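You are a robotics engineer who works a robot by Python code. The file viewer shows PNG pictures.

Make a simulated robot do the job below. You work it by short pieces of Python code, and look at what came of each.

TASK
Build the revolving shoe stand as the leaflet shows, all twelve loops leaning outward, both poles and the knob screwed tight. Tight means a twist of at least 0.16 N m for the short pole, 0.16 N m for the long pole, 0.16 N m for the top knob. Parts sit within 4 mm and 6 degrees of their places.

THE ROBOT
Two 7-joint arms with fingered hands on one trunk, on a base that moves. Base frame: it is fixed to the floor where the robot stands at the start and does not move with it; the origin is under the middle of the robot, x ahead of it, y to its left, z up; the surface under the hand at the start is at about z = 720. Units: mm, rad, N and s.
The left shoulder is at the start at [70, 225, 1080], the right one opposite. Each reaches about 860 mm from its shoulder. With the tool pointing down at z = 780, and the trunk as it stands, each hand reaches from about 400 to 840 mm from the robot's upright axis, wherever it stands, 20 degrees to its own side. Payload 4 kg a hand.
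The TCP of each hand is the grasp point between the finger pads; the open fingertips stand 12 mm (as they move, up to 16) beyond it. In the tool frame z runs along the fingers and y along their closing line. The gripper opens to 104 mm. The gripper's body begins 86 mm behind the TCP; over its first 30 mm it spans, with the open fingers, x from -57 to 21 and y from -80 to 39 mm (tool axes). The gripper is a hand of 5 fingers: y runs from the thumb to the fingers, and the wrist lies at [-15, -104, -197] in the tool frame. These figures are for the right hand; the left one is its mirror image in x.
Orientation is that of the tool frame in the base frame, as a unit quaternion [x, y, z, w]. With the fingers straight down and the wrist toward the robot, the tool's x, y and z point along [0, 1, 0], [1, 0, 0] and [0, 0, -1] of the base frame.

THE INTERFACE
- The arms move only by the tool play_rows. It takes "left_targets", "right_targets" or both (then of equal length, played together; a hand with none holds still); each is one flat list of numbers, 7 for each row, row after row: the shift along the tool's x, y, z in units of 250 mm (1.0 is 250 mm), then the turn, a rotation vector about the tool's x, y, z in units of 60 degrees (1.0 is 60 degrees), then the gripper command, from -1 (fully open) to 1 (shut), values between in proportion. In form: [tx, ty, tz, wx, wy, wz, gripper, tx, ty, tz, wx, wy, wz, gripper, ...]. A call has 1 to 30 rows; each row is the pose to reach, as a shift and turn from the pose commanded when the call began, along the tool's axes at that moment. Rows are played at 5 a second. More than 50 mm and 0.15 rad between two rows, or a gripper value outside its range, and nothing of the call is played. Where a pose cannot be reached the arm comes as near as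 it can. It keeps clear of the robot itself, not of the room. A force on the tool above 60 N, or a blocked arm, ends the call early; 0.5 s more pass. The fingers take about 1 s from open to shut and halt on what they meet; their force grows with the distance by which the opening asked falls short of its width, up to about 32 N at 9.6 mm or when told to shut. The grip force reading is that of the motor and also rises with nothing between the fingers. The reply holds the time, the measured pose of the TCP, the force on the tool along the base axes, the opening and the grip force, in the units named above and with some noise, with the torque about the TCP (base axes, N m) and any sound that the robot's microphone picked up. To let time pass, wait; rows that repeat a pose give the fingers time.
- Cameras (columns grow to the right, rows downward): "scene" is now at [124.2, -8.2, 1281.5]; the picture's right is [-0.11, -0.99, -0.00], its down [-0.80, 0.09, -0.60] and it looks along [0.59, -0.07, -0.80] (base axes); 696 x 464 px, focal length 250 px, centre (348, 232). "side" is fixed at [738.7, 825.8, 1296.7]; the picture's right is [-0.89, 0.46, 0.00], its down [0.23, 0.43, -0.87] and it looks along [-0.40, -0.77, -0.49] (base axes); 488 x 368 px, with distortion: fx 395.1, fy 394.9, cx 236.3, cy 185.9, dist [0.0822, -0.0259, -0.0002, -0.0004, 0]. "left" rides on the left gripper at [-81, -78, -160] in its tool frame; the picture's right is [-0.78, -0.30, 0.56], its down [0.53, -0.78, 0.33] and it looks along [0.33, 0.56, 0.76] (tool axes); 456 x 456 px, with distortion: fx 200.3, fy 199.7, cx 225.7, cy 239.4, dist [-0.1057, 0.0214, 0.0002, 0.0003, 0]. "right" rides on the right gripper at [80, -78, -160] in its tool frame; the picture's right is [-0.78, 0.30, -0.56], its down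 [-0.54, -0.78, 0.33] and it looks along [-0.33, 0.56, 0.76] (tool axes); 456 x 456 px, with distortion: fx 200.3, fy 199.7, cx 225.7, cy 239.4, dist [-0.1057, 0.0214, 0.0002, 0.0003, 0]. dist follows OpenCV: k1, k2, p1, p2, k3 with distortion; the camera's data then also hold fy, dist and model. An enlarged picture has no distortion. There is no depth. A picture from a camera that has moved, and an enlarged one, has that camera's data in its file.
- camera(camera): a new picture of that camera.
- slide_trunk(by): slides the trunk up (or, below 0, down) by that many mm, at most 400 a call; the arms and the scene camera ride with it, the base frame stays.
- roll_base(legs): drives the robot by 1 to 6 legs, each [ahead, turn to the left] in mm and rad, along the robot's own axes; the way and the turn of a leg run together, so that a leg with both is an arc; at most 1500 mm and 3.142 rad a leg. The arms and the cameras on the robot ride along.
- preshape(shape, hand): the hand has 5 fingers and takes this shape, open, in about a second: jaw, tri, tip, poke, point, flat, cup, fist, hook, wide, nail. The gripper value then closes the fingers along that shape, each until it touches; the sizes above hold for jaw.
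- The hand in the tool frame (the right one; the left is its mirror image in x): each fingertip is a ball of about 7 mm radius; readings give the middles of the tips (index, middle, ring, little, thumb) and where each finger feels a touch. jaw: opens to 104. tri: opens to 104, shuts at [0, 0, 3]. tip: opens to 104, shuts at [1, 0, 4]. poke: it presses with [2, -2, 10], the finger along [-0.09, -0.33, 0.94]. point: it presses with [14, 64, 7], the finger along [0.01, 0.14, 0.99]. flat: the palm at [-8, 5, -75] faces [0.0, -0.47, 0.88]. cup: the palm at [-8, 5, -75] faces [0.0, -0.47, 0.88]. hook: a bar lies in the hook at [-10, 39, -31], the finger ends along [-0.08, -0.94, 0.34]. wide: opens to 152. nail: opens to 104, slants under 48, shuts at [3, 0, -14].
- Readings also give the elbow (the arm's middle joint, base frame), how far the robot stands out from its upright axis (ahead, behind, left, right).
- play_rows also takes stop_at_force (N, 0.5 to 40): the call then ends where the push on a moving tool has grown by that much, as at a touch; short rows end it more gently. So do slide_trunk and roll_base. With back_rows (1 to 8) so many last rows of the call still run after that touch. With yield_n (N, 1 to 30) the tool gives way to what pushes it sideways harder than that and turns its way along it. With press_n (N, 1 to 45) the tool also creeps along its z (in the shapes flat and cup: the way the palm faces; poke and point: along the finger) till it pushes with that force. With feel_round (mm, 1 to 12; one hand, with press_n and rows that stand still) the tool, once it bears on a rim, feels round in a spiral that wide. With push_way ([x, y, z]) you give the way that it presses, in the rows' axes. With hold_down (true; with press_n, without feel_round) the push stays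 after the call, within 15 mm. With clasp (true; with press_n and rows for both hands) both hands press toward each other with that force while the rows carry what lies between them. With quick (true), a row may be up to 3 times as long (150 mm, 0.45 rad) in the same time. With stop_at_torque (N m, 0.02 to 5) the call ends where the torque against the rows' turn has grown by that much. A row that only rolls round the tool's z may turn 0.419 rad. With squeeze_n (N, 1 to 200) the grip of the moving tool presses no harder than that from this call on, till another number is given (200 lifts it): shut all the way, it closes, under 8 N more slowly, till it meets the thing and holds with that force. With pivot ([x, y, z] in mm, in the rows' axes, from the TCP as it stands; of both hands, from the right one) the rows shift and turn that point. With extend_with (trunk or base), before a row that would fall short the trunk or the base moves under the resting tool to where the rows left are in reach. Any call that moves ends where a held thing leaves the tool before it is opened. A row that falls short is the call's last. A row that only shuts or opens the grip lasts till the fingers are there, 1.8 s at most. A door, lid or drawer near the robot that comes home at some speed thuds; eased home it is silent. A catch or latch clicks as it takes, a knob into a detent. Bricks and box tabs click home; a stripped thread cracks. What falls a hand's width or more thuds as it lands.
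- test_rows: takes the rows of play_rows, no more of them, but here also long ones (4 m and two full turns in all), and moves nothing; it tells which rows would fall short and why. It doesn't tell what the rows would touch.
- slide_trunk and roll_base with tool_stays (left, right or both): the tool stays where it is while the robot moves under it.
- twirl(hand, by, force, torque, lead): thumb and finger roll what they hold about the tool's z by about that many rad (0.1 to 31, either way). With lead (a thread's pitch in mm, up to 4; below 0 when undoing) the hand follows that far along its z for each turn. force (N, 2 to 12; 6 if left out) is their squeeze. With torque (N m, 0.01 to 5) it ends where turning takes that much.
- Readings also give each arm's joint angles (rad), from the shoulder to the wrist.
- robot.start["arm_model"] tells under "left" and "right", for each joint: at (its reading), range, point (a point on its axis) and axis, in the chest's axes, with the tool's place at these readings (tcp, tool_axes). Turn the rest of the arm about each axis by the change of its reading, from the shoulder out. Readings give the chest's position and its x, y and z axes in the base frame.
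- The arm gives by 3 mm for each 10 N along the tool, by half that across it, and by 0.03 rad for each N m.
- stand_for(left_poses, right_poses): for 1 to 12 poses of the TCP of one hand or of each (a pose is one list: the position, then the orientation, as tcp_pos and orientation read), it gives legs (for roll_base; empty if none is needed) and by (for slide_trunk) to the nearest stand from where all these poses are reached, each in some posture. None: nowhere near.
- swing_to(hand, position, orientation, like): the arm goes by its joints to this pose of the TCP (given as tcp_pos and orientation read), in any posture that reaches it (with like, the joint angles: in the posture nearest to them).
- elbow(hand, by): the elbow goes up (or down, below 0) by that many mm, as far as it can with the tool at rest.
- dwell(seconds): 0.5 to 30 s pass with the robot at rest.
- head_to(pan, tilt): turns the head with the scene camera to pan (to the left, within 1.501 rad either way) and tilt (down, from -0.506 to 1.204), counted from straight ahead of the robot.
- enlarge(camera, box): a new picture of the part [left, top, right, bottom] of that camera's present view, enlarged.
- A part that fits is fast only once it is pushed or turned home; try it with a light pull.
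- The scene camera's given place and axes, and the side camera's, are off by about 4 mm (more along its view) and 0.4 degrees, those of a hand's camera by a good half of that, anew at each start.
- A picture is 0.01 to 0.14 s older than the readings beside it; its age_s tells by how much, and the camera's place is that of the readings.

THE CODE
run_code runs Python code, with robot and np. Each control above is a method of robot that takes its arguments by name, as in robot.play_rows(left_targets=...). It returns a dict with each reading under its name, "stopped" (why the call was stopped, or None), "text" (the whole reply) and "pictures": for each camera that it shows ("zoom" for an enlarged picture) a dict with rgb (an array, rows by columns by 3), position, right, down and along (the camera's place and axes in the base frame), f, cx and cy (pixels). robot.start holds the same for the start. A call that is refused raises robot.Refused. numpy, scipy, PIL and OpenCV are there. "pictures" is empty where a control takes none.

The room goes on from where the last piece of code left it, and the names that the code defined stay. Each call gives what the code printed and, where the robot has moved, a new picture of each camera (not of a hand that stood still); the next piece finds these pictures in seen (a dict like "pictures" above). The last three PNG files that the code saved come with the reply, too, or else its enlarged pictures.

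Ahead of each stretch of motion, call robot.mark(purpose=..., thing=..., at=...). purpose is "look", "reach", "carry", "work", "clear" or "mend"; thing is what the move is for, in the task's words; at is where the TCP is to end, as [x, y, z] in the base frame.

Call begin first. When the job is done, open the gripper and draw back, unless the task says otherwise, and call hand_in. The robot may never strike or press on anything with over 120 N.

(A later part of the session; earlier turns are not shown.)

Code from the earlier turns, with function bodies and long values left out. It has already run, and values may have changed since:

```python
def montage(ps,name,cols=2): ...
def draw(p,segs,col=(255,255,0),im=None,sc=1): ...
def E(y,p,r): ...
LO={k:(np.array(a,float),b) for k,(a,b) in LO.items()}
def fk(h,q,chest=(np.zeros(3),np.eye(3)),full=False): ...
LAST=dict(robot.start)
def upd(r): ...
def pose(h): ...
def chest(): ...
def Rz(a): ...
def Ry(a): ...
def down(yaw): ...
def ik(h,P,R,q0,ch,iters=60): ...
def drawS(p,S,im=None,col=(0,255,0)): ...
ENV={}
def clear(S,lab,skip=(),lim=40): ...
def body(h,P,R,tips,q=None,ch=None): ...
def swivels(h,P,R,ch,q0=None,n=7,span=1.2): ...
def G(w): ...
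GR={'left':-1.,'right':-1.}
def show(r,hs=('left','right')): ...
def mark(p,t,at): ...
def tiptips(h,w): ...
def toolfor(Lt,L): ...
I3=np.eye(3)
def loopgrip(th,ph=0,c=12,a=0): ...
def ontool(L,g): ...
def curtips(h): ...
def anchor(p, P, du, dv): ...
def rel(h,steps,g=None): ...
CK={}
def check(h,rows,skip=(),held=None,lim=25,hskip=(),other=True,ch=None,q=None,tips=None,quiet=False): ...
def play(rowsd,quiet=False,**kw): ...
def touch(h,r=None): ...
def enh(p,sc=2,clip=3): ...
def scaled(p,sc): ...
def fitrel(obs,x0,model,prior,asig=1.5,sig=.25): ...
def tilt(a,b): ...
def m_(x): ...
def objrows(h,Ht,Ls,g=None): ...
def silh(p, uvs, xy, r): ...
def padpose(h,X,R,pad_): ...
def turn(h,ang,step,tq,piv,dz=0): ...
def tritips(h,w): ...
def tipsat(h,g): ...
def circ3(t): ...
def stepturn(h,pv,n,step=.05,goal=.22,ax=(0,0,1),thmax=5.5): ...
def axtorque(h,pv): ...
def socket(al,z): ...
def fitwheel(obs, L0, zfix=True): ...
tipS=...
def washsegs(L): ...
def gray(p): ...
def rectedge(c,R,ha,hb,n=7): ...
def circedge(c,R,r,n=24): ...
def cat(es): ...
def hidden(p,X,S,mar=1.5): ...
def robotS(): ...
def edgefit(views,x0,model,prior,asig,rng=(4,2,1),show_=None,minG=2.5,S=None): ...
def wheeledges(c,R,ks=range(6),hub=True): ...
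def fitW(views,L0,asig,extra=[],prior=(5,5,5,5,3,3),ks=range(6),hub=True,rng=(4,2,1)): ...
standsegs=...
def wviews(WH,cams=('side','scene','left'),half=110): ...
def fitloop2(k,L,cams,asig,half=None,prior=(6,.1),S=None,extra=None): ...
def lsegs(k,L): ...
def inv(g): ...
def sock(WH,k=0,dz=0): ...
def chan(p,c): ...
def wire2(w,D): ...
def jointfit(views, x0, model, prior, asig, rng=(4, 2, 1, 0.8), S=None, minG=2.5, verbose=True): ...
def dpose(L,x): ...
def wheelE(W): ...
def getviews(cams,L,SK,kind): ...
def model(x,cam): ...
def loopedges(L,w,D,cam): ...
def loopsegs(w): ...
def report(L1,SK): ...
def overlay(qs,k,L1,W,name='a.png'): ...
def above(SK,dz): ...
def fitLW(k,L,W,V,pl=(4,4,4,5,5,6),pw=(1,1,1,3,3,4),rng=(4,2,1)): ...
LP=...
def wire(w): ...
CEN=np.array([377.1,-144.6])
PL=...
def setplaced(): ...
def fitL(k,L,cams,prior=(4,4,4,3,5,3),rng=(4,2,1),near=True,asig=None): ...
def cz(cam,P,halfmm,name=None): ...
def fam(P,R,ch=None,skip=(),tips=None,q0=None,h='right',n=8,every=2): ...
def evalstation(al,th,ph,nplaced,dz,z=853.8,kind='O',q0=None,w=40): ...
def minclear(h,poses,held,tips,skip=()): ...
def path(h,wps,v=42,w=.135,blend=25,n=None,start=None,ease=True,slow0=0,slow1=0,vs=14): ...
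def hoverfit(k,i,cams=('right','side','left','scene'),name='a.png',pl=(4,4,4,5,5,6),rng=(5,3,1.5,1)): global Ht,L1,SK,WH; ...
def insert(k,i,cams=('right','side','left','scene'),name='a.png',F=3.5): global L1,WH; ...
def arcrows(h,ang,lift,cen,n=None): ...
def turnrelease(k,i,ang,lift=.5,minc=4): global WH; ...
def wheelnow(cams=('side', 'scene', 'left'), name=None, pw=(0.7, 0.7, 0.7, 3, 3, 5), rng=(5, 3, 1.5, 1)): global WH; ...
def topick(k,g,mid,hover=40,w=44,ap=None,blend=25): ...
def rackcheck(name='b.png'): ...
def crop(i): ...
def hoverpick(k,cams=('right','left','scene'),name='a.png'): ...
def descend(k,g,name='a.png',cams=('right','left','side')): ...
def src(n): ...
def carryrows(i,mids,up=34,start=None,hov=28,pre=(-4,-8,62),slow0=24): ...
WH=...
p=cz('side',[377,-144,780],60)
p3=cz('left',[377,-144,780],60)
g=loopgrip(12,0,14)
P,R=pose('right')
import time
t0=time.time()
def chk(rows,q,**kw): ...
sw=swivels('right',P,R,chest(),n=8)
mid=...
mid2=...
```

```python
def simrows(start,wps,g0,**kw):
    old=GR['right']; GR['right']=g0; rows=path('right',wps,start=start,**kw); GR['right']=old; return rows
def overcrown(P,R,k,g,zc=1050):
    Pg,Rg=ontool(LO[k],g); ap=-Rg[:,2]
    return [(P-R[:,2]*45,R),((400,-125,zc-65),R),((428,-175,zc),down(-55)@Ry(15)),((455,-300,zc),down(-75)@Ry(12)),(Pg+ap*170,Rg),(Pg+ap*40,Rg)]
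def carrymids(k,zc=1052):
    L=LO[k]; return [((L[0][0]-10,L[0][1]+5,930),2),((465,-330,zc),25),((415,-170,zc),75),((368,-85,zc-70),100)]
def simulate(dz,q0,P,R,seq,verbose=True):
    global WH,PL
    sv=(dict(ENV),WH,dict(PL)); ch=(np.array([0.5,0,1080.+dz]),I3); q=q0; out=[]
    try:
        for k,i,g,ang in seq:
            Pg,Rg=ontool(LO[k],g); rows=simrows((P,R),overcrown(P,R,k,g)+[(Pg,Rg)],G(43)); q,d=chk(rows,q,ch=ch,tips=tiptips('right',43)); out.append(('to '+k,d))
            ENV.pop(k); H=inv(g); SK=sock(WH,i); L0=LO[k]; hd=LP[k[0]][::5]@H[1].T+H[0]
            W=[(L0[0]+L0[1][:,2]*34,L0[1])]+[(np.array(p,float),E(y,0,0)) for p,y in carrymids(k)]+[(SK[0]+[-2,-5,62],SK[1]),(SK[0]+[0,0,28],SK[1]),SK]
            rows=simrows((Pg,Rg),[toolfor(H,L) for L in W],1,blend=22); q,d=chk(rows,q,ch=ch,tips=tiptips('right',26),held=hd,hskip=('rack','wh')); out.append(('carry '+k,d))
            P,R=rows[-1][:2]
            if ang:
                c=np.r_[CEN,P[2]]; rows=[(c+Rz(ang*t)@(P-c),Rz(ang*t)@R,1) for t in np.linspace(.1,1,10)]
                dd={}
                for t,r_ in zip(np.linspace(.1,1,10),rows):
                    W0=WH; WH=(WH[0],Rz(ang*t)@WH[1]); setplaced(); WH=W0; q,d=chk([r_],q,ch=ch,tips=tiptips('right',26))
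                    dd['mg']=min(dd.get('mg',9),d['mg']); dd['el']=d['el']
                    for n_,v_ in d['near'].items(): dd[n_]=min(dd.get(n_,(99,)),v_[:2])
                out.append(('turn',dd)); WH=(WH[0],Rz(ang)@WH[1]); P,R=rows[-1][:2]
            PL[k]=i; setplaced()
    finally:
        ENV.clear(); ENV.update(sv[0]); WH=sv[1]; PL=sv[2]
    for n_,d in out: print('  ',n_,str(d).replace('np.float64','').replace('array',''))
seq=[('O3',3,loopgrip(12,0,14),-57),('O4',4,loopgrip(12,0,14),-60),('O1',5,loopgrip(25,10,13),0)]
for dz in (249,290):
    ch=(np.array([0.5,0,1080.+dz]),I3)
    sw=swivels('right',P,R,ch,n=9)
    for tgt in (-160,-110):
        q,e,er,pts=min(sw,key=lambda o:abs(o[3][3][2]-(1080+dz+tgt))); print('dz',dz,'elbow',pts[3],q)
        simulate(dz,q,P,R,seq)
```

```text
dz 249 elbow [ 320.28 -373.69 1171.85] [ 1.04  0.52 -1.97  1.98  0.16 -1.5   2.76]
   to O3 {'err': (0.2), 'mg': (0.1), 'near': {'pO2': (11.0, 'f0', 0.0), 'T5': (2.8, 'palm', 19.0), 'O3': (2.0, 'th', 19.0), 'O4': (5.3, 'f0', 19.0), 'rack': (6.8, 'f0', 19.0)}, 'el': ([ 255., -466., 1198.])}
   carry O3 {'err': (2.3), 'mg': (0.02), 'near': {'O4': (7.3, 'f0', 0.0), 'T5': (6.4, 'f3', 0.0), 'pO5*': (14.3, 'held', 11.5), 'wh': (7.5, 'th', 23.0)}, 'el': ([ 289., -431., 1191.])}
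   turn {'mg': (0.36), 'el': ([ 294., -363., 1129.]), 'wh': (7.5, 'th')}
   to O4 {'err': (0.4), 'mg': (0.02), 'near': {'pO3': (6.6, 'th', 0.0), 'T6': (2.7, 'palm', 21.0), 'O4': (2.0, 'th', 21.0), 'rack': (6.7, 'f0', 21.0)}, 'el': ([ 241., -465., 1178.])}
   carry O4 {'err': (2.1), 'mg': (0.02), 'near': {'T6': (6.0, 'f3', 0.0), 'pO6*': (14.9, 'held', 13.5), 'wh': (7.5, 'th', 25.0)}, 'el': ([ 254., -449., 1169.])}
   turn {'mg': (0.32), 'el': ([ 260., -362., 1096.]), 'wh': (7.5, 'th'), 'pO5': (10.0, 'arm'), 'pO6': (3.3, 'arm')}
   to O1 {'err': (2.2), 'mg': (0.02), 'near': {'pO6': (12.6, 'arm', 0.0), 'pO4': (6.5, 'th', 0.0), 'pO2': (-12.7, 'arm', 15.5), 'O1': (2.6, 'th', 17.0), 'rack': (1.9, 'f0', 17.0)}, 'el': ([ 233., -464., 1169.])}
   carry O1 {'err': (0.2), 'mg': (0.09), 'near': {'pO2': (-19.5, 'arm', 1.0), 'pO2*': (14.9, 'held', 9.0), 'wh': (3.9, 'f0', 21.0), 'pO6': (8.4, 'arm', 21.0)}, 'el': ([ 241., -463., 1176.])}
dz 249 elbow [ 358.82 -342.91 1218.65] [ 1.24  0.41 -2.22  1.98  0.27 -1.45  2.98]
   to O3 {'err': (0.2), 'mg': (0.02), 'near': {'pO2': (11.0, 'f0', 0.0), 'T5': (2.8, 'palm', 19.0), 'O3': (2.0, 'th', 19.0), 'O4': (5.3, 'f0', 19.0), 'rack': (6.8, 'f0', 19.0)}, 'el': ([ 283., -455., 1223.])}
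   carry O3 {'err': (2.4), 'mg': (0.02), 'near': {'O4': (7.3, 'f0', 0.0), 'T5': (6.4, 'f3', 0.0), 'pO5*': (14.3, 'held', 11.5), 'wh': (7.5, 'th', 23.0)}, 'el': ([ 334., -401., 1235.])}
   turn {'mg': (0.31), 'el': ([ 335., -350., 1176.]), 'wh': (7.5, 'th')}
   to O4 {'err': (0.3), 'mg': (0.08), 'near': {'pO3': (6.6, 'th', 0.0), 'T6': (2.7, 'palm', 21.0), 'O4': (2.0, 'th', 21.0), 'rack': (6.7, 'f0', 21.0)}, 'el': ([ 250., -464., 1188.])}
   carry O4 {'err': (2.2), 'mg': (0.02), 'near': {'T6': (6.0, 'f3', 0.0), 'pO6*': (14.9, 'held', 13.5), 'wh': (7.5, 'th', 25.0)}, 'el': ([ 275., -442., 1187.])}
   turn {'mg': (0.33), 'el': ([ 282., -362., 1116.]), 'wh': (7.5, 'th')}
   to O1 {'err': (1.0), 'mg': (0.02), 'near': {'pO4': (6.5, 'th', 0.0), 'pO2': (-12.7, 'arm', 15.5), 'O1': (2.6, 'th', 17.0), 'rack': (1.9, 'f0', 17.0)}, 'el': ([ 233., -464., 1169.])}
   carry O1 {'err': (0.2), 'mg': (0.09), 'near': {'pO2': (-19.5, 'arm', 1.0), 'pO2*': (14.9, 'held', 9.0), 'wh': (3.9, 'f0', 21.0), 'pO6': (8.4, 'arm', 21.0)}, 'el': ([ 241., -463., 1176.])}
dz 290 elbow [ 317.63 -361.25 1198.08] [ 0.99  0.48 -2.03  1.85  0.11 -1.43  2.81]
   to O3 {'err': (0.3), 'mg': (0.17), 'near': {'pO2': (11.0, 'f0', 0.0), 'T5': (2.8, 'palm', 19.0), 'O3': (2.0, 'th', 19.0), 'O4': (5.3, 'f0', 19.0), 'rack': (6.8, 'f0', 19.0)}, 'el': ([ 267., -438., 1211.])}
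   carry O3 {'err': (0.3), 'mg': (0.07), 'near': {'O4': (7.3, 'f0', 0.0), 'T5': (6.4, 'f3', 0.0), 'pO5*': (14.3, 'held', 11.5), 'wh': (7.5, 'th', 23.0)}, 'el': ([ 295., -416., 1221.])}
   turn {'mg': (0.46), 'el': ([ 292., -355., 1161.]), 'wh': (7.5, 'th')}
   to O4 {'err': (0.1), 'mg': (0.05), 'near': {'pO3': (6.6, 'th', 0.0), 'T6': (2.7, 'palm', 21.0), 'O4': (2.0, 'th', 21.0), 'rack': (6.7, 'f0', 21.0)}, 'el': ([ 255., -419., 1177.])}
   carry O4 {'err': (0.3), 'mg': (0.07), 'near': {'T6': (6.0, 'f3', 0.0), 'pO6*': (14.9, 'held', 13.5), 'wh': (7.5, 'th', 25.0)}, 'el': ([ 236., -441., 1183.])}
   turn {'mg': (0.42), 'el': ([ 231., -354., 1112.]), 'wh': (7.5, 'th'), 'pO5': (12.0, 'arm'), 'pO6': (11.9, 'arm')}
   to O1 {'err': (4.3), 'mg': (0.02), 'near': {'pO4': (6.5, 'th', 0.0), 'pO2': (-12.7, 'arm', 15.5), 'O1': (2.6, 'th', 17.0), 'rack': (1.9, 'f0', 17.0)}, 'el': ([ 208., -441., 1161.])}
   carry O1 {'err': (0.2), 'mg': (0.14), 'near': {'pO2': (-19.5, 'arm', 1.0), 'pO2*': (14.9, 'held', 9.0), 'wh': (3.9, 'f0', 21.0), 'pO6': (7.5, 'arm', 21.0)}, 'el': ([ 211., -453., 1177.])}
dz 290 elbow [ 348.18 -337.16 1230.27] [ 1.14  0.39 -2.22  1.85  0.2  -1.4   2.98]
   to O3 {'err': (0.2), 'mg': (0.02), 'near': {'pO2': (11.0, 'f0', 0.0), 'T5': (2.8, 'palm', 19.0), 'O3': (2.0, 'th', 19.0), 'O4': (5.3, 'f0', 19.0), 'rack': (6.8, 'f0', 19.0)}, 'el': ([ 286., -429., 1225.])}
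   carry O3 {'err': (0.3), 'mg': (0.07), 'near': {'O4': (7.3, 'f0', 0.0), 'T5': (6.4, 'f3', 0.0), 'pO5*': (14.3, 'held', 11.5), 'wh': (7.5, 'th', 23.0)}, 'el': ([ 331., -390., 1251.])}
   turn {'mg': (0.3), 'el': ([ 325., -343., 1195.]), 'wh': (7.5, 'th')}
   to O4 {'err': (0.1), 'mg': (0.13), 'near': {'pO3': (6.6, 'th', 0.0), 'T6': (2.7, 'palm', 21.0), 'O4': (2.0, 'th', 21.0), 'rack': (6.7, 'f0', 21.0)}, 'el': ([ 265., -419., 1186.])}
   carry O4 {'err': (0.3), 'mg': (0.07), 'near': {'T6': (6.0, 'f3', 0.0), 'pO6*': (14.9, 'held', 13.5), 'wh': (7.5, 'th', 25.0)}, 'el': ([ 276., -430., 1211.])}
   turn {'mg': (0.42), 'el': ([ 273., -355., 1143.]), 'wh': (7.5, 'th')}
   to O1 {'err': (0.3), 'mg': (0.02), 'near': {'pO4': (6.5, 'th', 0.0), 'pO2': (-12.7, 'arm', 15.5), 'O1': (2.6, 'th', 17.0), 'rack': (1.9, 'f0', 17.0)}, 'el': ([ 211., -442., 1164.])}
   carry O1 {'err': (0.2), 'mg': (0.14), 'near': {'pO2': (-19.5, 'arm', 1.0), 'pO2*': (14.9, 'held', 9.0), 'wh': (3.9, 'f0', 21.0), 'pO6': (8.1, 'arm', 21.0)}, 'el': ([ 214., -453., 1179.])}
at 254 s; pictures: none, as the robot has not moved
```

```python
ch=(np.array([0.5,0,1080.+290]),I3); qh=np.array([.8,.6,-1.3,1.3,.1,-1.2,2.6])
def pickclear(k,th,ph,c=14,skip=(),lim=15,w=43,ch=ch,q0=qh):
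    gg=loopgrip(th,ph,c); P_,R_=ontool(LO[k],gg); q,e,er,pts=ik('right',P_,R_,q0,ch,200)
    return round(e,1),int(pts[3][2]),{n:v for n,v in clear(*body('right',P_,R_,tiptips('right',w),q,ch),skip=skip,lim=lim).items()}
print('O1 now')
for th in (12,18,25,32):
    for ph in (0,-8,-15,-22): print(th,ph,pickclear('O1',th,ph))
print('O3 last')
for th in (10,13):
    for ph in (5,10,15,20): print(th,ph,pickclear('O3',th,ph,skip=('O1','O4')),[ (al,evalstation(al,th,ph,5,290)[-4:]) for al in (100,110)])
```

```text
O1 now
12 0 (np.float64(0.0), 1152, {'O1': (2.0, 'th'), 'rack': (7.4, 'f0'), 'pO5': (-25.3, 'arm')})
12 -8 (np.float64(0.1), 1142, {'O1': (4.4, 'th'), 'rack': (3.6, 'th'), 'pO5': (-41.8, 'arm'), 'pO6': (5.9, 'arm')})
12 -15 (np.float64(0.0), 1133, {'O1': (3.9, 'th'), 'rack': (0.3, 'th'), 'pO5': (-43.7, 'arm'), 'pO6': (-15.8, 'arm')})
12 -22 (np.float64(0.0), 1124, {'O1': (3.0, 'th'), 'rack': (-2.9, 'th'), 'pO5': (-37.4, 'arm'), 'pO6': (-35.0, 'arm')})
18 0 (np.float64(0.0), 1150, {'O1': (4.0, 'th'), 'rack': (7.5, 'f0'), 'pO5': (-29.9, 'arm')})
18 -8 (np.float64(0.1), 1139, {'O1': (4.4, 'th'), 'rack': (3.6, 'th'), 'pO5': (-39.4, 'arm'), 'pO6': (13.8, 'arm')})
18 -15 (np.float64(0.0), 1129, {'O1': (3.9, 'th'), 'rack': (0.3, 'th'), 'pO5': (-49.5, 'arm'), 'pO6': (-8.5, 'arm')})
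18 -22 (np.float64(0.0), 1120, {'O1': (2.9, 'th'), 'rack': (-2.8, 'th'), 'pO5': (-35.1, 'arm'), 'pO6': (-28.1, 'arm')})
25 0 (np.float64(0.0), 1146, {'O1': (4.0, 'th'), 'rack': (7.5, 'th'), 'pO5': (-30.4, 'arm')})
25 -8 (np.float64(0.0), 1134, {'O1': (4.4, 'th'), 'rack': (3.7, 'th'), 'pO5': (-44.2, 'arm')})
25 -15 (np.float64(0.2), 1124, {'O1': (3.9, 'th'), 'rack': (0.6, 'th'), 'pO5': (-43.3, 'arm'), 'pO6': (2.7, 'arm')})
25 -22 (np.float64(0.0), 1115, {'O1': (2.9, 'th'), 'rack': (-2.3, 'th'), 'wh': (9.7, 'wrist'), 'pO5': (-37.4, 'arm'), 'pO6': (-14.7, 'arm')})
32 0 (np.float64(0.0), 1142, {'O1': (3.9, 'th'), 'rack': (7.5, 'th'), 'pO5': (-32.9, 'arm')})
32 -8 (np.float64(0.0), 1129, {'O1': (4.5, 'th'), 'rack': (3.9, 'th'), 'pO5': (-48.3, 'arm')})
32 -15 (np.float64(0.2), 1119, {'O1': (3.8, 'th'), 'rack': (0.9, 'th'), 'wh': (11.7, 'wrist'), 'pO5': (-42.4, 'arm')})
32 -22 (np.float64(0.0), 1110, {'O1': (3.0, 'th'), 'rack': (-1.9, 'th'), 'wh': (-4.5, 'wrist'), 'pO5': (-33.9, 'arm'), 'pO6': (-1.4, 'arm')})
O3 last
10 5 (np.float64(0.1), 1182, {'O3': (-0.6, 'th'), 'T5': (6.8, 'palm'), 'rack': (4.2, 'f0')}) [(100, [(1197, 14), (1224, 14), (1252, 14), (1280, 14)]), (110, [(1185, 14), (1210, 14), (1235, 14), (1261, 14)])]
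10 10 (np.float64(0.2), 1186, {'O3': (-1.4, 'th'), 'T5': (6.8, 'palm'), 'rack': (1.7, 'f0')}) [(100, [(1208, 22), (1236, 22), (1265, 22), (1294, 22)]), (110, [(1194, 22), (1221, 22), (1248, 22), (1275, 22)])]
10 15 (np.float64(0.0), 1189, {'O3': (-2.4, 'th'), 'T5': (7.7, 'palm'), 'rack': (-0.7, 'f0')}) [(100, [(1219, 17), (1249, 17), (1278, 17), (1306, 17)]), (110, [(1203, 17), (1231, 17), (1260, 17), (1287, 17)])]
10 20 (np.float64(0.0), 1190, {'O3': (-2.8, 'th'), 'T5': (9.7, 'palm'), 'rack': (-3.0, 'f0')}) [(100, [(1229, 11), (1260, 11), (1290, 11), (1317, 11)]), (110, [(1212, 11), (1242, 11), (1272, 11), (1300, 11)])]
13 5 (np.float64(0.1), 1183, {'O3': (1.1, 'th'), 'T5': (0.8, 'palm'), 'rack': (4.3, 'f0')}) [(100, [(1199, 16), (1225, 16), (1251, 16), (1278, 16)]), (110, [(1189, 16), (1212, 16), (1236, 16), (1261, 16)])]
13 10 (np.float64(0.1), 1188, {'O3': (0.0, 'th'), 'T5': (0.8, 'palm'), 'rack': (1.8, 'f0')}) [(100, [(1210, 21), (1237, 21), (1265, 21), (1292, 21)]), (110, [(1199, 21), (1224, 21), (1249, 21), (1274, 21)])]
13 15 (np.float64(0.0), 1191, {'O3': (-0.8, 'th'), 'T5': (1.5, 'palm'), 'T6': (14.7, 'f3'), 'rack': (-0.7, 'f0')}) [(100, [(1221, 16), (1250, 16), (1278, 16), (1304, 16)]), (110, [(1208, 16), (1235, 16), (1262, 16), (1287, 16)])]
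13 20 (np.float64(0.1), 1193, {'O3': (-1.4, 'th'), 'T5': (4.0, 'palm'), 'T6': (13.3, 'palm'), 'rack': (-2.9, 'f0')}) [(100, [(1232, 11), (1261, 11), (1290, 11), (1315, 11)]), (110, [(1218, 11), (1246, 11), (1274, 11), (1300, 11)])]
at 254 s; pictures: none, as the robot has not moved
```

```python
sv=(dict(ENV),WH,dict(PL))
for last in (100,107,114):
    PL={'O5':0,'O6':1,'O2':2,'O3':3,'O4':4}; WH=(sv[1][0],Rz(last-300)); setplaced()
    for th,ph in ((12,5),(12,10),(15,10),(12,14),(15,14),(18,14)):
        gg=loopgrip(th,ph,15); P_,R_=ontool(LO['O1'],gg); o=[]
        for q,e,er,pts in swivels('right',P_,R_,ch,q0=qh,n=5)[::2]:
            c=clear(*body('right',P_,R_,tiptips('right',40),q,ch),skip=('O3','O4'),lim=30); o.append((int(pts[3][2]),min([v[0] for n,v in c.items() if n[0]=='p']+[30])))
        print(last,th,ph,o,{n:v for n,v in c.items() if n[0]!='p' and v[0]<10})
ENV.clear(); ENV.update(sv[0]); WH=sv[1]; PL=sv[2]
```

```text
100 12 5 [(1068, -28.5), (1099, -14.1), (1138, -10.7), (1179, -8.4), (1218, -6.9), (1253, -6.4)] {'O1': (0.2, 'th'), 'rack': (6.1, 'f0')}
100 12 10 [(1070, -13.4), (1103, -1.3), (1144, 3.7), (1185, 6.0), (1224, 7.2), (1259, 7.2)] {'O1': (-1.0, 'th'), 'rack': (3.7, 'f0')}
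100 15 10 [(1068, -10.7), (1102, -1.5), (1143, 1.3), (1184, 2.7), (1223, 2.9), (1259, 1.9)] {'O1': (0.5, 'th'), 'rack': (3.8, 'f0')}
100 12 14 [(1073, -0.6), (1107, 11.0), (1148, 15.9), (1190, 18.1), (1228, 19.1), (1263, 18.7)] {'O1': (-1.4, 'th'), 'rack': (1.8, 'f0')}
100 15 14 [(1071, 0.4), (1106, 10.6), (1148, 13.5), (1189, 14.4), (1228, 14.4), (1263, 13.9)] {'O1': (0.1, 'th'), 'rack': (1.9, 'f0')}
100 18 14 [(1069, 0.8), (1105, 10.4), (1148, 11.2), (1189, 11.2), (1227, 11.2), (1262, 10.6)] {'O1': (1.2, 'th'), 'rack': (2.0, 'f0')}
107 12 5 [(1068, -24.1), (1099, -15.5), (1138, -9.9), (1179, -9.0), (1218, -9.4), (1253, -10.8)] {'O1': (0.2, 'th'), 'rack': (6.1, 'f0')}
107 12 10 [(1070, -11.9), (1103, -1.5), (1144, 3.8), (1185, 4.7), (1224, 4.5), (1259, 3.0)] {'O1': (-1.0, 'th'), 'rack': (3.7, 'f0')}
107 15 10 [(1068, -12.4), (1102, -1.1), (1143, 2.4), (1184, 2.6), (1223, 2.4), (1259, -0.1)] {'O1': (0.5, 'th'), 'rack': (3.8, 'f0')}
107 12 14 [(1073, 0.4), (1107, 11.3), (1148, 15.7), (1190, 17.2), (1228, 17.2), (1263, 15.6)] {'O1': (-1.4, 'th'), 'rack': (1.8, 'f0')}
107 15 14 [(1071, 0.9), (1106, 10.9), (1148, 13.8), (1189, 14.8), (1228, 14.8), (1263, 13.0)] {'O1': (0.1, 'th'), 'rack': (1.9, 'f0')}
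107 18 14 [(1069, 2.7), (1105, 9.5), (1148, 12.4), (1189, 13.3), (1227, 12.9), (1262, 10.9)] {'O1': (1.2, 'th'), 'rack': (2.0, 'f0')}
114 12 5 [(1068, -25.5), (1099, -15.6), (1138, -8.5), (1179, -7.4), (1218, -8.5), (1253, -11.0)] {'O1': (0.2, 'th'), 'rack': (6.1, 'f0')}
114 12 10 [(1070, -10.3), (1103, 0.5), (1144, 3.5), (1185, 4.8), (1224, 4.8), (1259, 3.2)] {'O1': (-1.0, 'th'), 'rack': (3.7, 'f0')}
114 15 10 [(1068, -7.3), (1102, -2.1), (1143, 1.2), (1184, 2.6), (1223, 2.1), (1259, -0.1)] {'O1': (0.5, 'th'), 'rack': (3.8, 'f0')}
114 12 14 [(1073, 3.3), (1107, 12.2), (1148, 15.4), (1190, 16.9), (1228, 17.1), (1263, 15.9)] {'O1': (-1.4, 'th'), 'rack': (1.8, 'f0')}
114 15 14 [(1071, 5.0), (1106, 10.6), (1148, 14.0), (1189, 15.3), (1228, 14.8), (1263, 12.7)] {'O1': (0.1, 'th'), 'rack': (1.9, 'f0')}
114 18 14 [(1069, 4.2), (1105, 9.7), (1148, 12.9), (1189, 12.9), (1227, 12.9), (1262, 11.3)] {'O1': (1.2, 'th'), 'rack': (2.0, 'f0')}
at 254 s; pictures: none, as the robot has not moved
```

```python
P,R=pose('right'); rows=path('right',[(P-R[:,2]*45,R)],v=30)
ok=check('right',rows,tips=curtips('right')); P1=rows[-1][0]
ch2=(np.array([0.5,0,1080.+290]),I3)
print(clear(*body('right',P1+[0,0,41],R,curtips('right'),CK['right']['q'],ch2),lim=30))
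fam(P1+[0,0,41],R,ch2,q0=CK['right']['q'],n=9,every=1)
if ok:
    mark('clear','orange loop',P1+[0,0,41]); r=play({'right':rows})
    r=upd(robot.slide_trunk(by=41)); show(r)
```

```text
right 4 rows; ik err 0.1 joint margin 0.38 j 4 q [-0.03  0.32 -0.69  2.13 -0.35 -1.47  1.64] elbow [  75.12 -315.45 1011.36] 
   {'wh': (19.0, 'f0', 0.0), 'pO6': (18.2, 'f0', 0.5), 'pO2': (5.5, 'f0', 0.0)}
{}
   el [  42. -272. 1044.] q [-0.14  0.17 -0.56  2.13 -0.42 -1.4   1.47] mg 0.38 j 4 {}
   el [  15. -222. 1044.] q [-0.22  0.02 -0.44  2.13 -0.48 -1.32  1.29] mg 0.38 j 4 {}
   el [  76. -316. 1052.] q [-0.03  0.32 -0.69  2.13 -0.36 -1.47  1.64] mg 0.38 j 4 {}
   el [  -5. -167. 1053.] q [-0.29 -0.16 -0.33  2.13 -0.52 -1.22  1.11] mg 0.24 j 2 {}
   el [ 112. -351. 1067.] q [ 0.09  0.44 -0.84  2.13 -0.28 -1.53  1.81] mg 0.38 j 4 {}
   el [ -16. -112. 1072.] q [-0.35 -0.34 -0.22  2.13 -0.55 -1.12  0.93] mg 0.07 j 2 {}
   el [ 148. -378. 1088.] q [ 0.23  0.53 -1.    2.13 -0.2  -1.57  1.97] mg 0.38 j 4 {}
   el [ 184. -396. 1111.] q [ 0.39  0.6  -1.18  2.13 -0.13 -1.59  2.13] mg 0.38 j 4 {}
   el [ 219. -407. 1137.] q [ 0.55  0.64 -1.36  2.13 -0.05 -1.61  2.27] mg 0.38 j 4 {}
   el [ 251. -411. 1165.] q [ 0.72  0.66 -1.55  2.13  0.02 -1.61  2.42] mg 0.38 j 4 {}
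   el [ 282. -408. 1194.] q [ 0.89  0.65 -1.73  2.13  0.1  -1.6   2.56] mg 0.38 j 4 {}
   el [ 311. -399. 1226.] q [ 1.05  0.61 -1.92  2.13  0.17 -1.58  2.7 ] mg 0.3 j 7 {}
   el [ 339. -383. 1259.] q [ 1.21  0.55 -2.09  2.13  0.25 -1.55  2.85] mg 0.15 j 7 {}
   el [ 359. -364. 1288.] q [ 1.33  0.48 -2.23  2.13  0.31 -1.51  2.98] mg 0.02 j 7 {}
right [425.  -98.3 915.7] R [-43.14   3.21  25.56] w 43.7 ff 0.1 F [-0.5, 0.4, 0.1] T [0.03, 0.0, 0.02] el [74.6, -315.7, 1011.1]
t 255.6 stopped: None ["right joints allow a turn about the tool's z of: [0.873, -6.283]"] chest z 1328.5
left [275.6 151.3 948.1] R [-60.09  -0.17   0.19] w 62.6 ff 0.1 F [-0.7, -0.7, 0.1] T [0.03, -0.01, 0.01] el [182.4, 525.2, 1280.5]
right [424.  -96.6 955.4] R [-43.14   3.21  25.56] w 43.7 ff 0.0 F [0.3, 0.0, -0.9] T [0.04, -0.02, 0.0] el [75.3, -317.6, 1052.8]
t 256.7 stopped: None [] chest z 1370.1
at 257 s; pictures: scene, right, left, side
```

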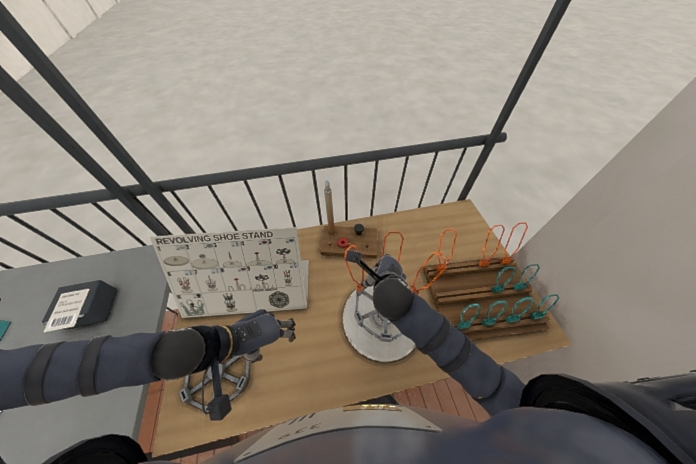

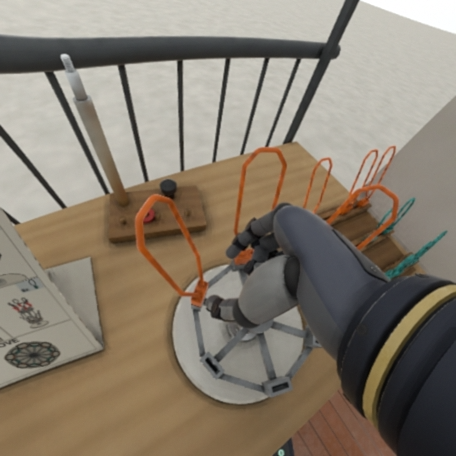

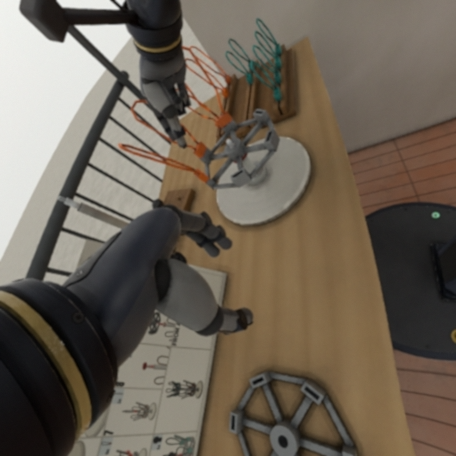

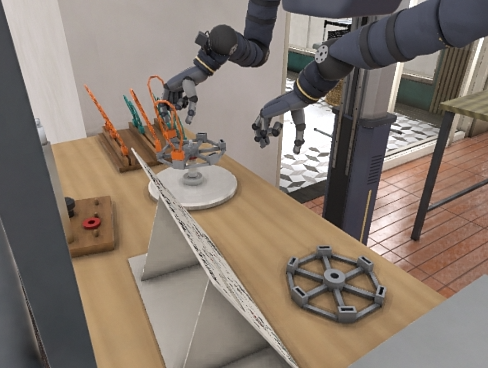

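```python
g=loopgrip(12,0,14)
mark('reach','orange loop',ontool(LO['O3'],g)[0])
r=upd(robot.elbow(hand='right',by=205)); show(r,['right']); print(LAST['right_joint angles'])
wheelnow(); WH=(np.r_[CEN,854.5],WH[1]); setplaced()
P,R=pose('right')
mid=[((415,-125,1010),down(-48)@Ry(20)),((430,-185,1052),down(-57)@Ry(14)),((455,-300,1050),down(-75)@Ry(12))]
rows,Pg,Rg=topick('O3',g,mid); ok=check('right',rows)
```

```text
right [423.4 -96.1 957. ] R [-43.16   3.11  25.51] w 43.7 ff 0.0 F [-0.1, 0.0, 0.2] T [-0.01, 0.01, 0.0] el [331.3, -388.4, 1254.4]
t 259.1 stopped: None [] chest z 1370.8
[1.176, 0.567, -2.054, 2.135, 0.229, -1.559, 2.819]
  shifts {'side': [0.0, 0.0], 'scene': [0.3, 0.8], 'left': [-0.9, 1.7]} n {'side': [62, 92, 81, 119], 'scene': [44, 0, 23, 57], 'left': [60, 85, 76, 95]} med 0.33
wheel [ 376.81 -145.06  855.28] [-72.45   1.42  -1.59] gap,lean {'O5': [0.4, 1.3], 'O6': [0.1, 0.1], 'O2': [0.4, 1.6]}
right 17 rows; ik err 0.1 joint margin 0.19 j 6 q [ 1.03  0.88 -1.96  1.08  0.77 -0.94  2.47] elbow [ 258.79 -466.58 1249.29] 
   {'pO5': (18.2, 'th', 6.0), 'T5': (3.8, 'f3', 16.0), 'O3': (10.7, 'th', 16.0), 'O4': (15.6, 'f0', 16.0)}
at 259 s; pictures: scene, side, 768_zoom.png, 770_zoom.png, 772_zoom.png
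```

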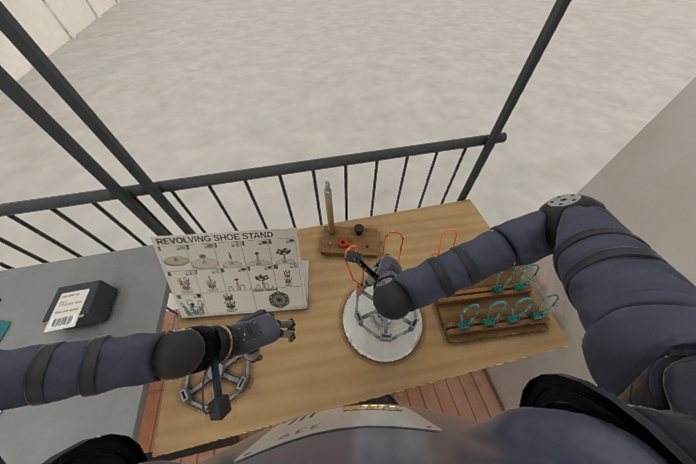

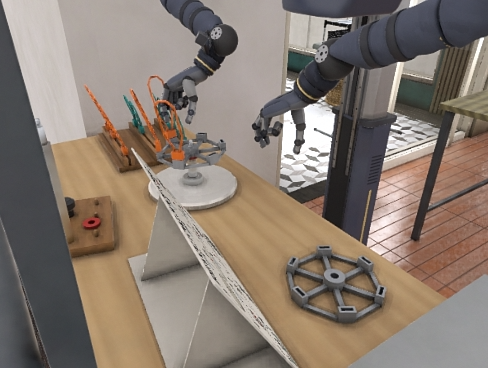

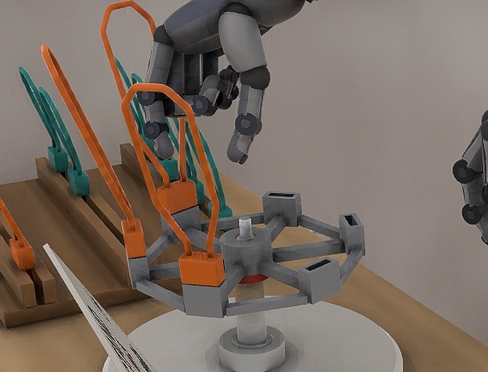

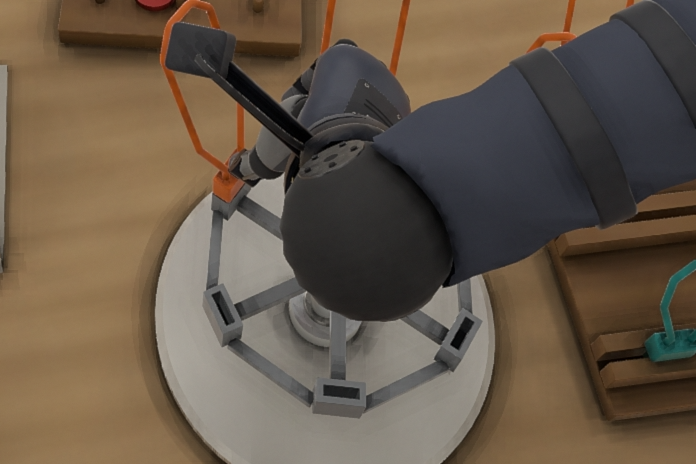

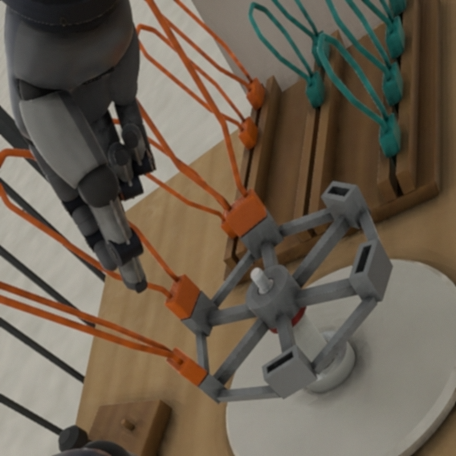

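```python
Pg,Rg=ontool(LO['O3'],g)
for th in (11,12,13):
  gg=loopgrip(th,0,14); Pg,Rg=ontool(LO['O3'],gg)
  for ax in (-.16,-.1,-.05,0,.05):
    ap=np.array([ax,0,1.]); ap/=np.linalg.norm(ap)
    m=minclear('right',[(Pg+ap*d,Rg) for d in np.arange(0,150,5)],None,tiptips('right',43))
    print(th,ax,{k:round(float(v),1) for k,v in m.items() if v<12})
```

```text
11 -0.16 {'O3': 1.3, 'O4': 4.9, 'T5': 4.4, 'rack': 6.8}
11 -0.1 {'O3': 1.3, 'O4': 4.9, 'T5': 4.8, 'rack': 6.8}
11 -0.05 {'O3': 1.3, 'O4': 4.8, 'T5': 4.8, 'rack': 6.8}
11 0 {'O3': 1.3, 'O4': 4.5, 'T5': 4.8, 'rack': 6.8}
11 0.05 {'O3': 1.3, 'O4': 4.0, 'T5': 4.8, 'rack': 6.8}
12 -0.16 {'O3': 2.0, 'O4': 5.3, 'T5': 2.8, 'rack': 6.8}
12 -0.1 {'O3': 2.0, 'O4': 5.3, 'T5': 2.8, 'rack': 6.8}
12 -0.05 {'O3': 2.0, 'O4': 5.3, 'T5': 2.8, 'rack': 6.8}
12 0 {'O3': 2.0, 'O4': 5.0, 'T5': 2.8, 'rack': 6.8}
12 0.05 {'O3': 2.0, 'O4': 4.5, 'T5': 2.8, 'rack': 6.8}
13 -0.16 {'O3': 2.6, 'O4': 5.8, 'T5': 0.8, 'rack': 6.8}
13 -0.1 {'O3': 2.6, 'O4': 5.8, 'T5': 0.8, 'rack': 6.8}
13 -0.05 {'O3': 2.6, 'O4': 5.8, 'T5': 0.8, 'rack': 6.8}
13 0 {'O3': 2.6, 'O4': 5.5, 'T5': 0.8, 'rack': 6.8}
13 0.05 {'O3': 2.2, 'O4': 5.1, 'T5': 0.8, 'rack': 6.8}
at 259 s; pictures: none, as the robot has not moved
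```

```python
AP=np.array([-.06,0,1.]); AP/=np.linalg.norm(AP)
g=loopgrip(12,0,14); rows,Pg,Rg=topick('O3',g,mid,ap=AP)
if check('right',rows):
    mark('reach','orange loop',Pg); r=play({'right':rows})
    L=hoverpick('O3',cams=('right','side','scene'))
```

```text
right 17 rows; ik err 0.1 joint margin 0.19 j 6 q [ 1.03  0.87 -1.95  1.06  0.78 -0.94  2.46] elbow [ 260.48 -464.63 1248.07] 
   {'pO5': (18.5, 'th', 6.0), 'O3': (7.7, 'th', 16.0), 'T5': (6.7, 'f3', 16.0), 'O4': (12.7, 'f0', 16.0)}
right [ 509.5 -542.1  818.7] R [-89.53   0.08   9.18] w 44.2 ff 0.0 F [-0.1, 0.4, -0.1] T [0.01, 0.0, -0.02] el [250.7, -466.8, 1238.0]
t 262.9 stopped: None ["right joints allow a turn about the tool's z of: [0.873, -1.222]"] chest z 1371.2
  shifts {'right': [5.9, 0.3], 'side': [-0.0, -21.8], 'scene': [10.6, -8.1]} n {'right': [115], 'side': [108], 'scene': [46]} med 0.76
O3 [ 511.22 -540.47  785.11] [0.36 3.21 1.47] d [-3.08  0.73 21.51  1.46  0.22 -0.17]
at 263 s; pictures: scene, right, side, a.png
```

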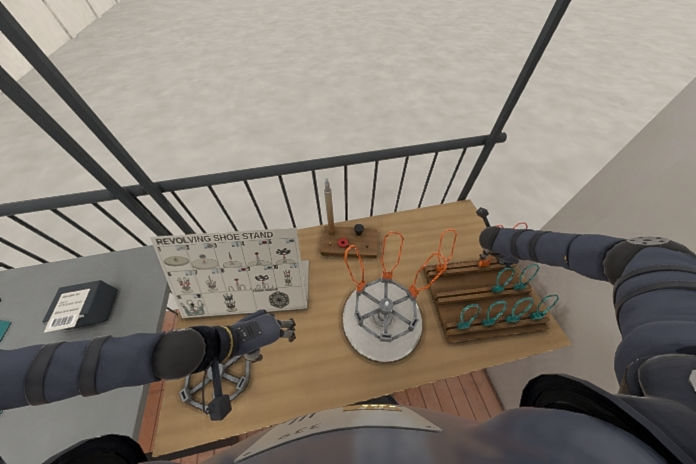

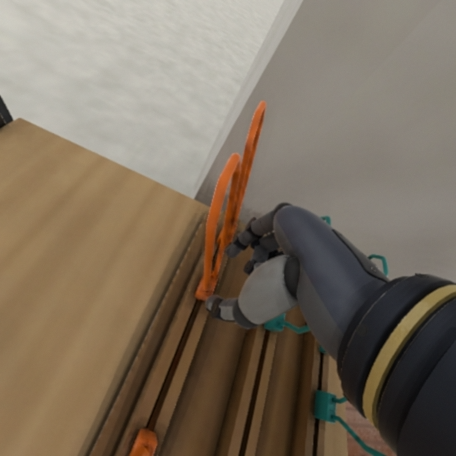

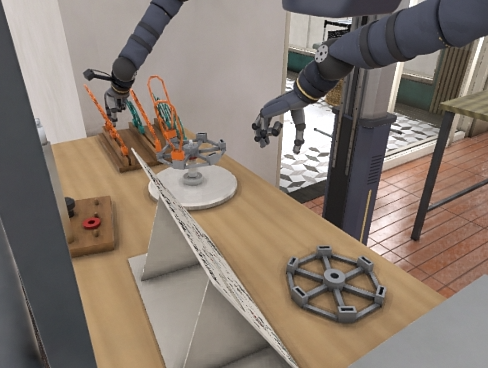

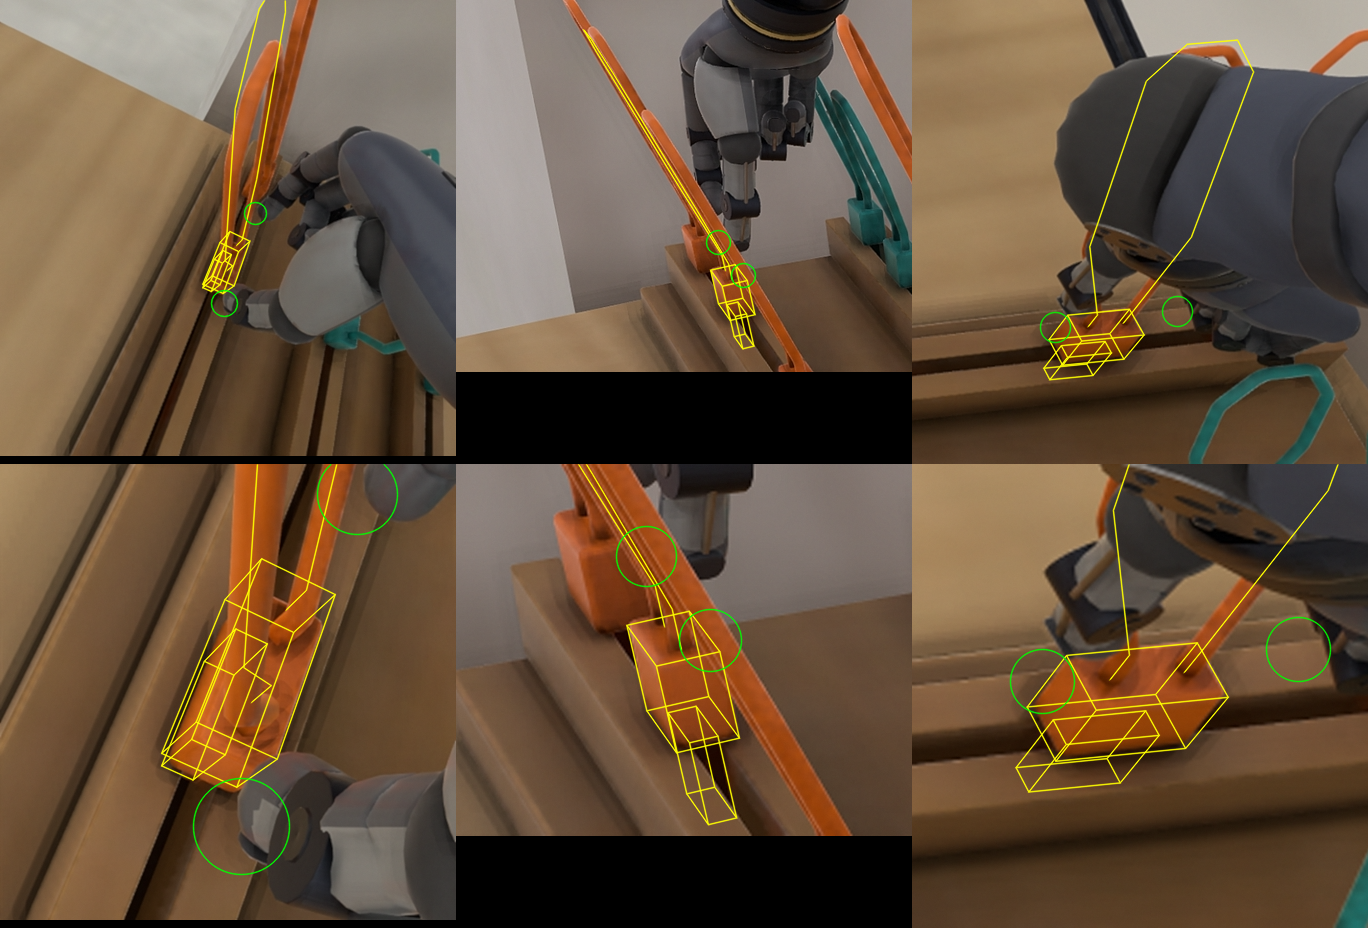

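```python
def lookpick(k,cams=('right','side','scene'),name='a.png',half=45):
    L=LO[k]; qs=[cz(c,L[0]+L[1]@[0,0,28],half) for c in cams]
    ks=[n for n in LO if n in ENV]
    montage([crop(drawS(q,tipS('right'),draw(q,sum([lsegs(n,LO[n]) for n in ks],[])))) for q in qs],name,len(cams))
lookpick('O3')
```

```text
at 263 s; pictures: a.png
```

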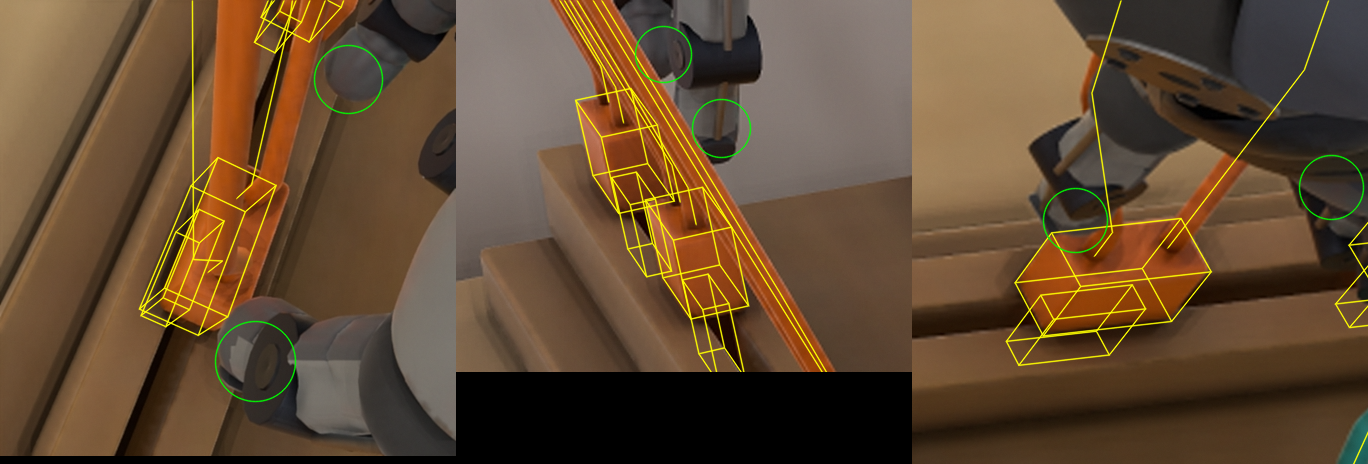

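```python
descend('O3',g,cams=('right','side','scene'))
```

```text
right [ 511.  -543.3  783.1] R [-89.54  -0.04   9.18] w 44.0 ff 0.0 F [0.3, 0.4, -0.3] T [0.01, -0.01, -0.01] el [258.9, -440.0, 1209.2]
t 264.1 stopped: None ["right joints allow a turn about the tool's z of: [0.524, -1.047]"] chest z 1371.2
reading-target [-1.08 -1.3   1.49]
at 264 s; pictures: scene, right, side, a.png
```

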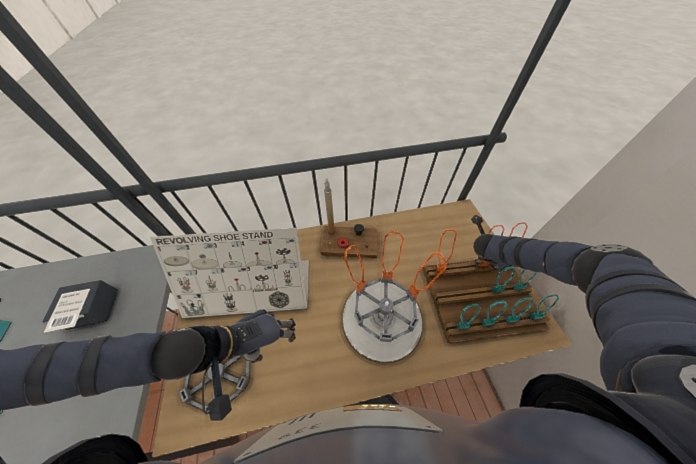

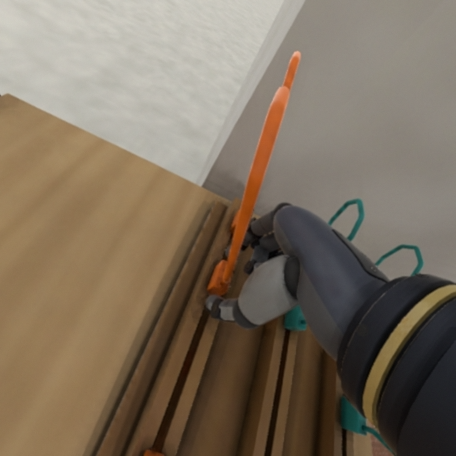

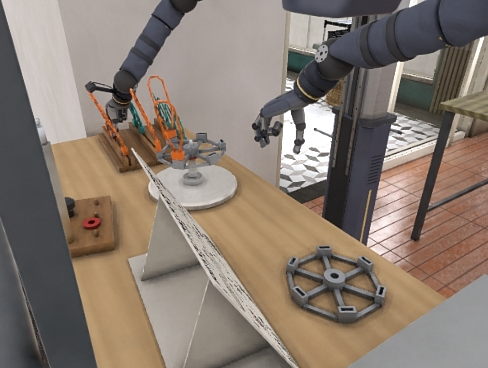

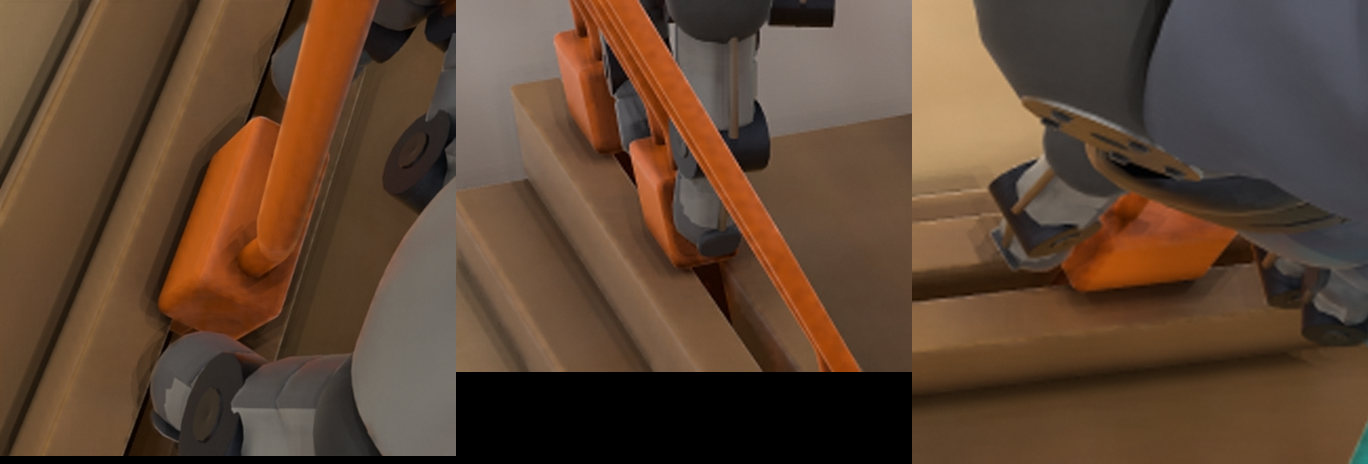

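```python
L=LO['O3']; qs=[cz(c,L[0]+L[1]@[10,0,85],130) for c in ('right','side','scene','left')]
sg=sum([lsegs(n,LO[n]) for n in ('O3','O4','T5')],[])
montage([crop(q['rgb']) for q in qs]+[crop(draw(q,sg)) for q in qs],'a.png',4); print(touch('right'))
```

```text
None
at 264 s; pictures: a.png
```

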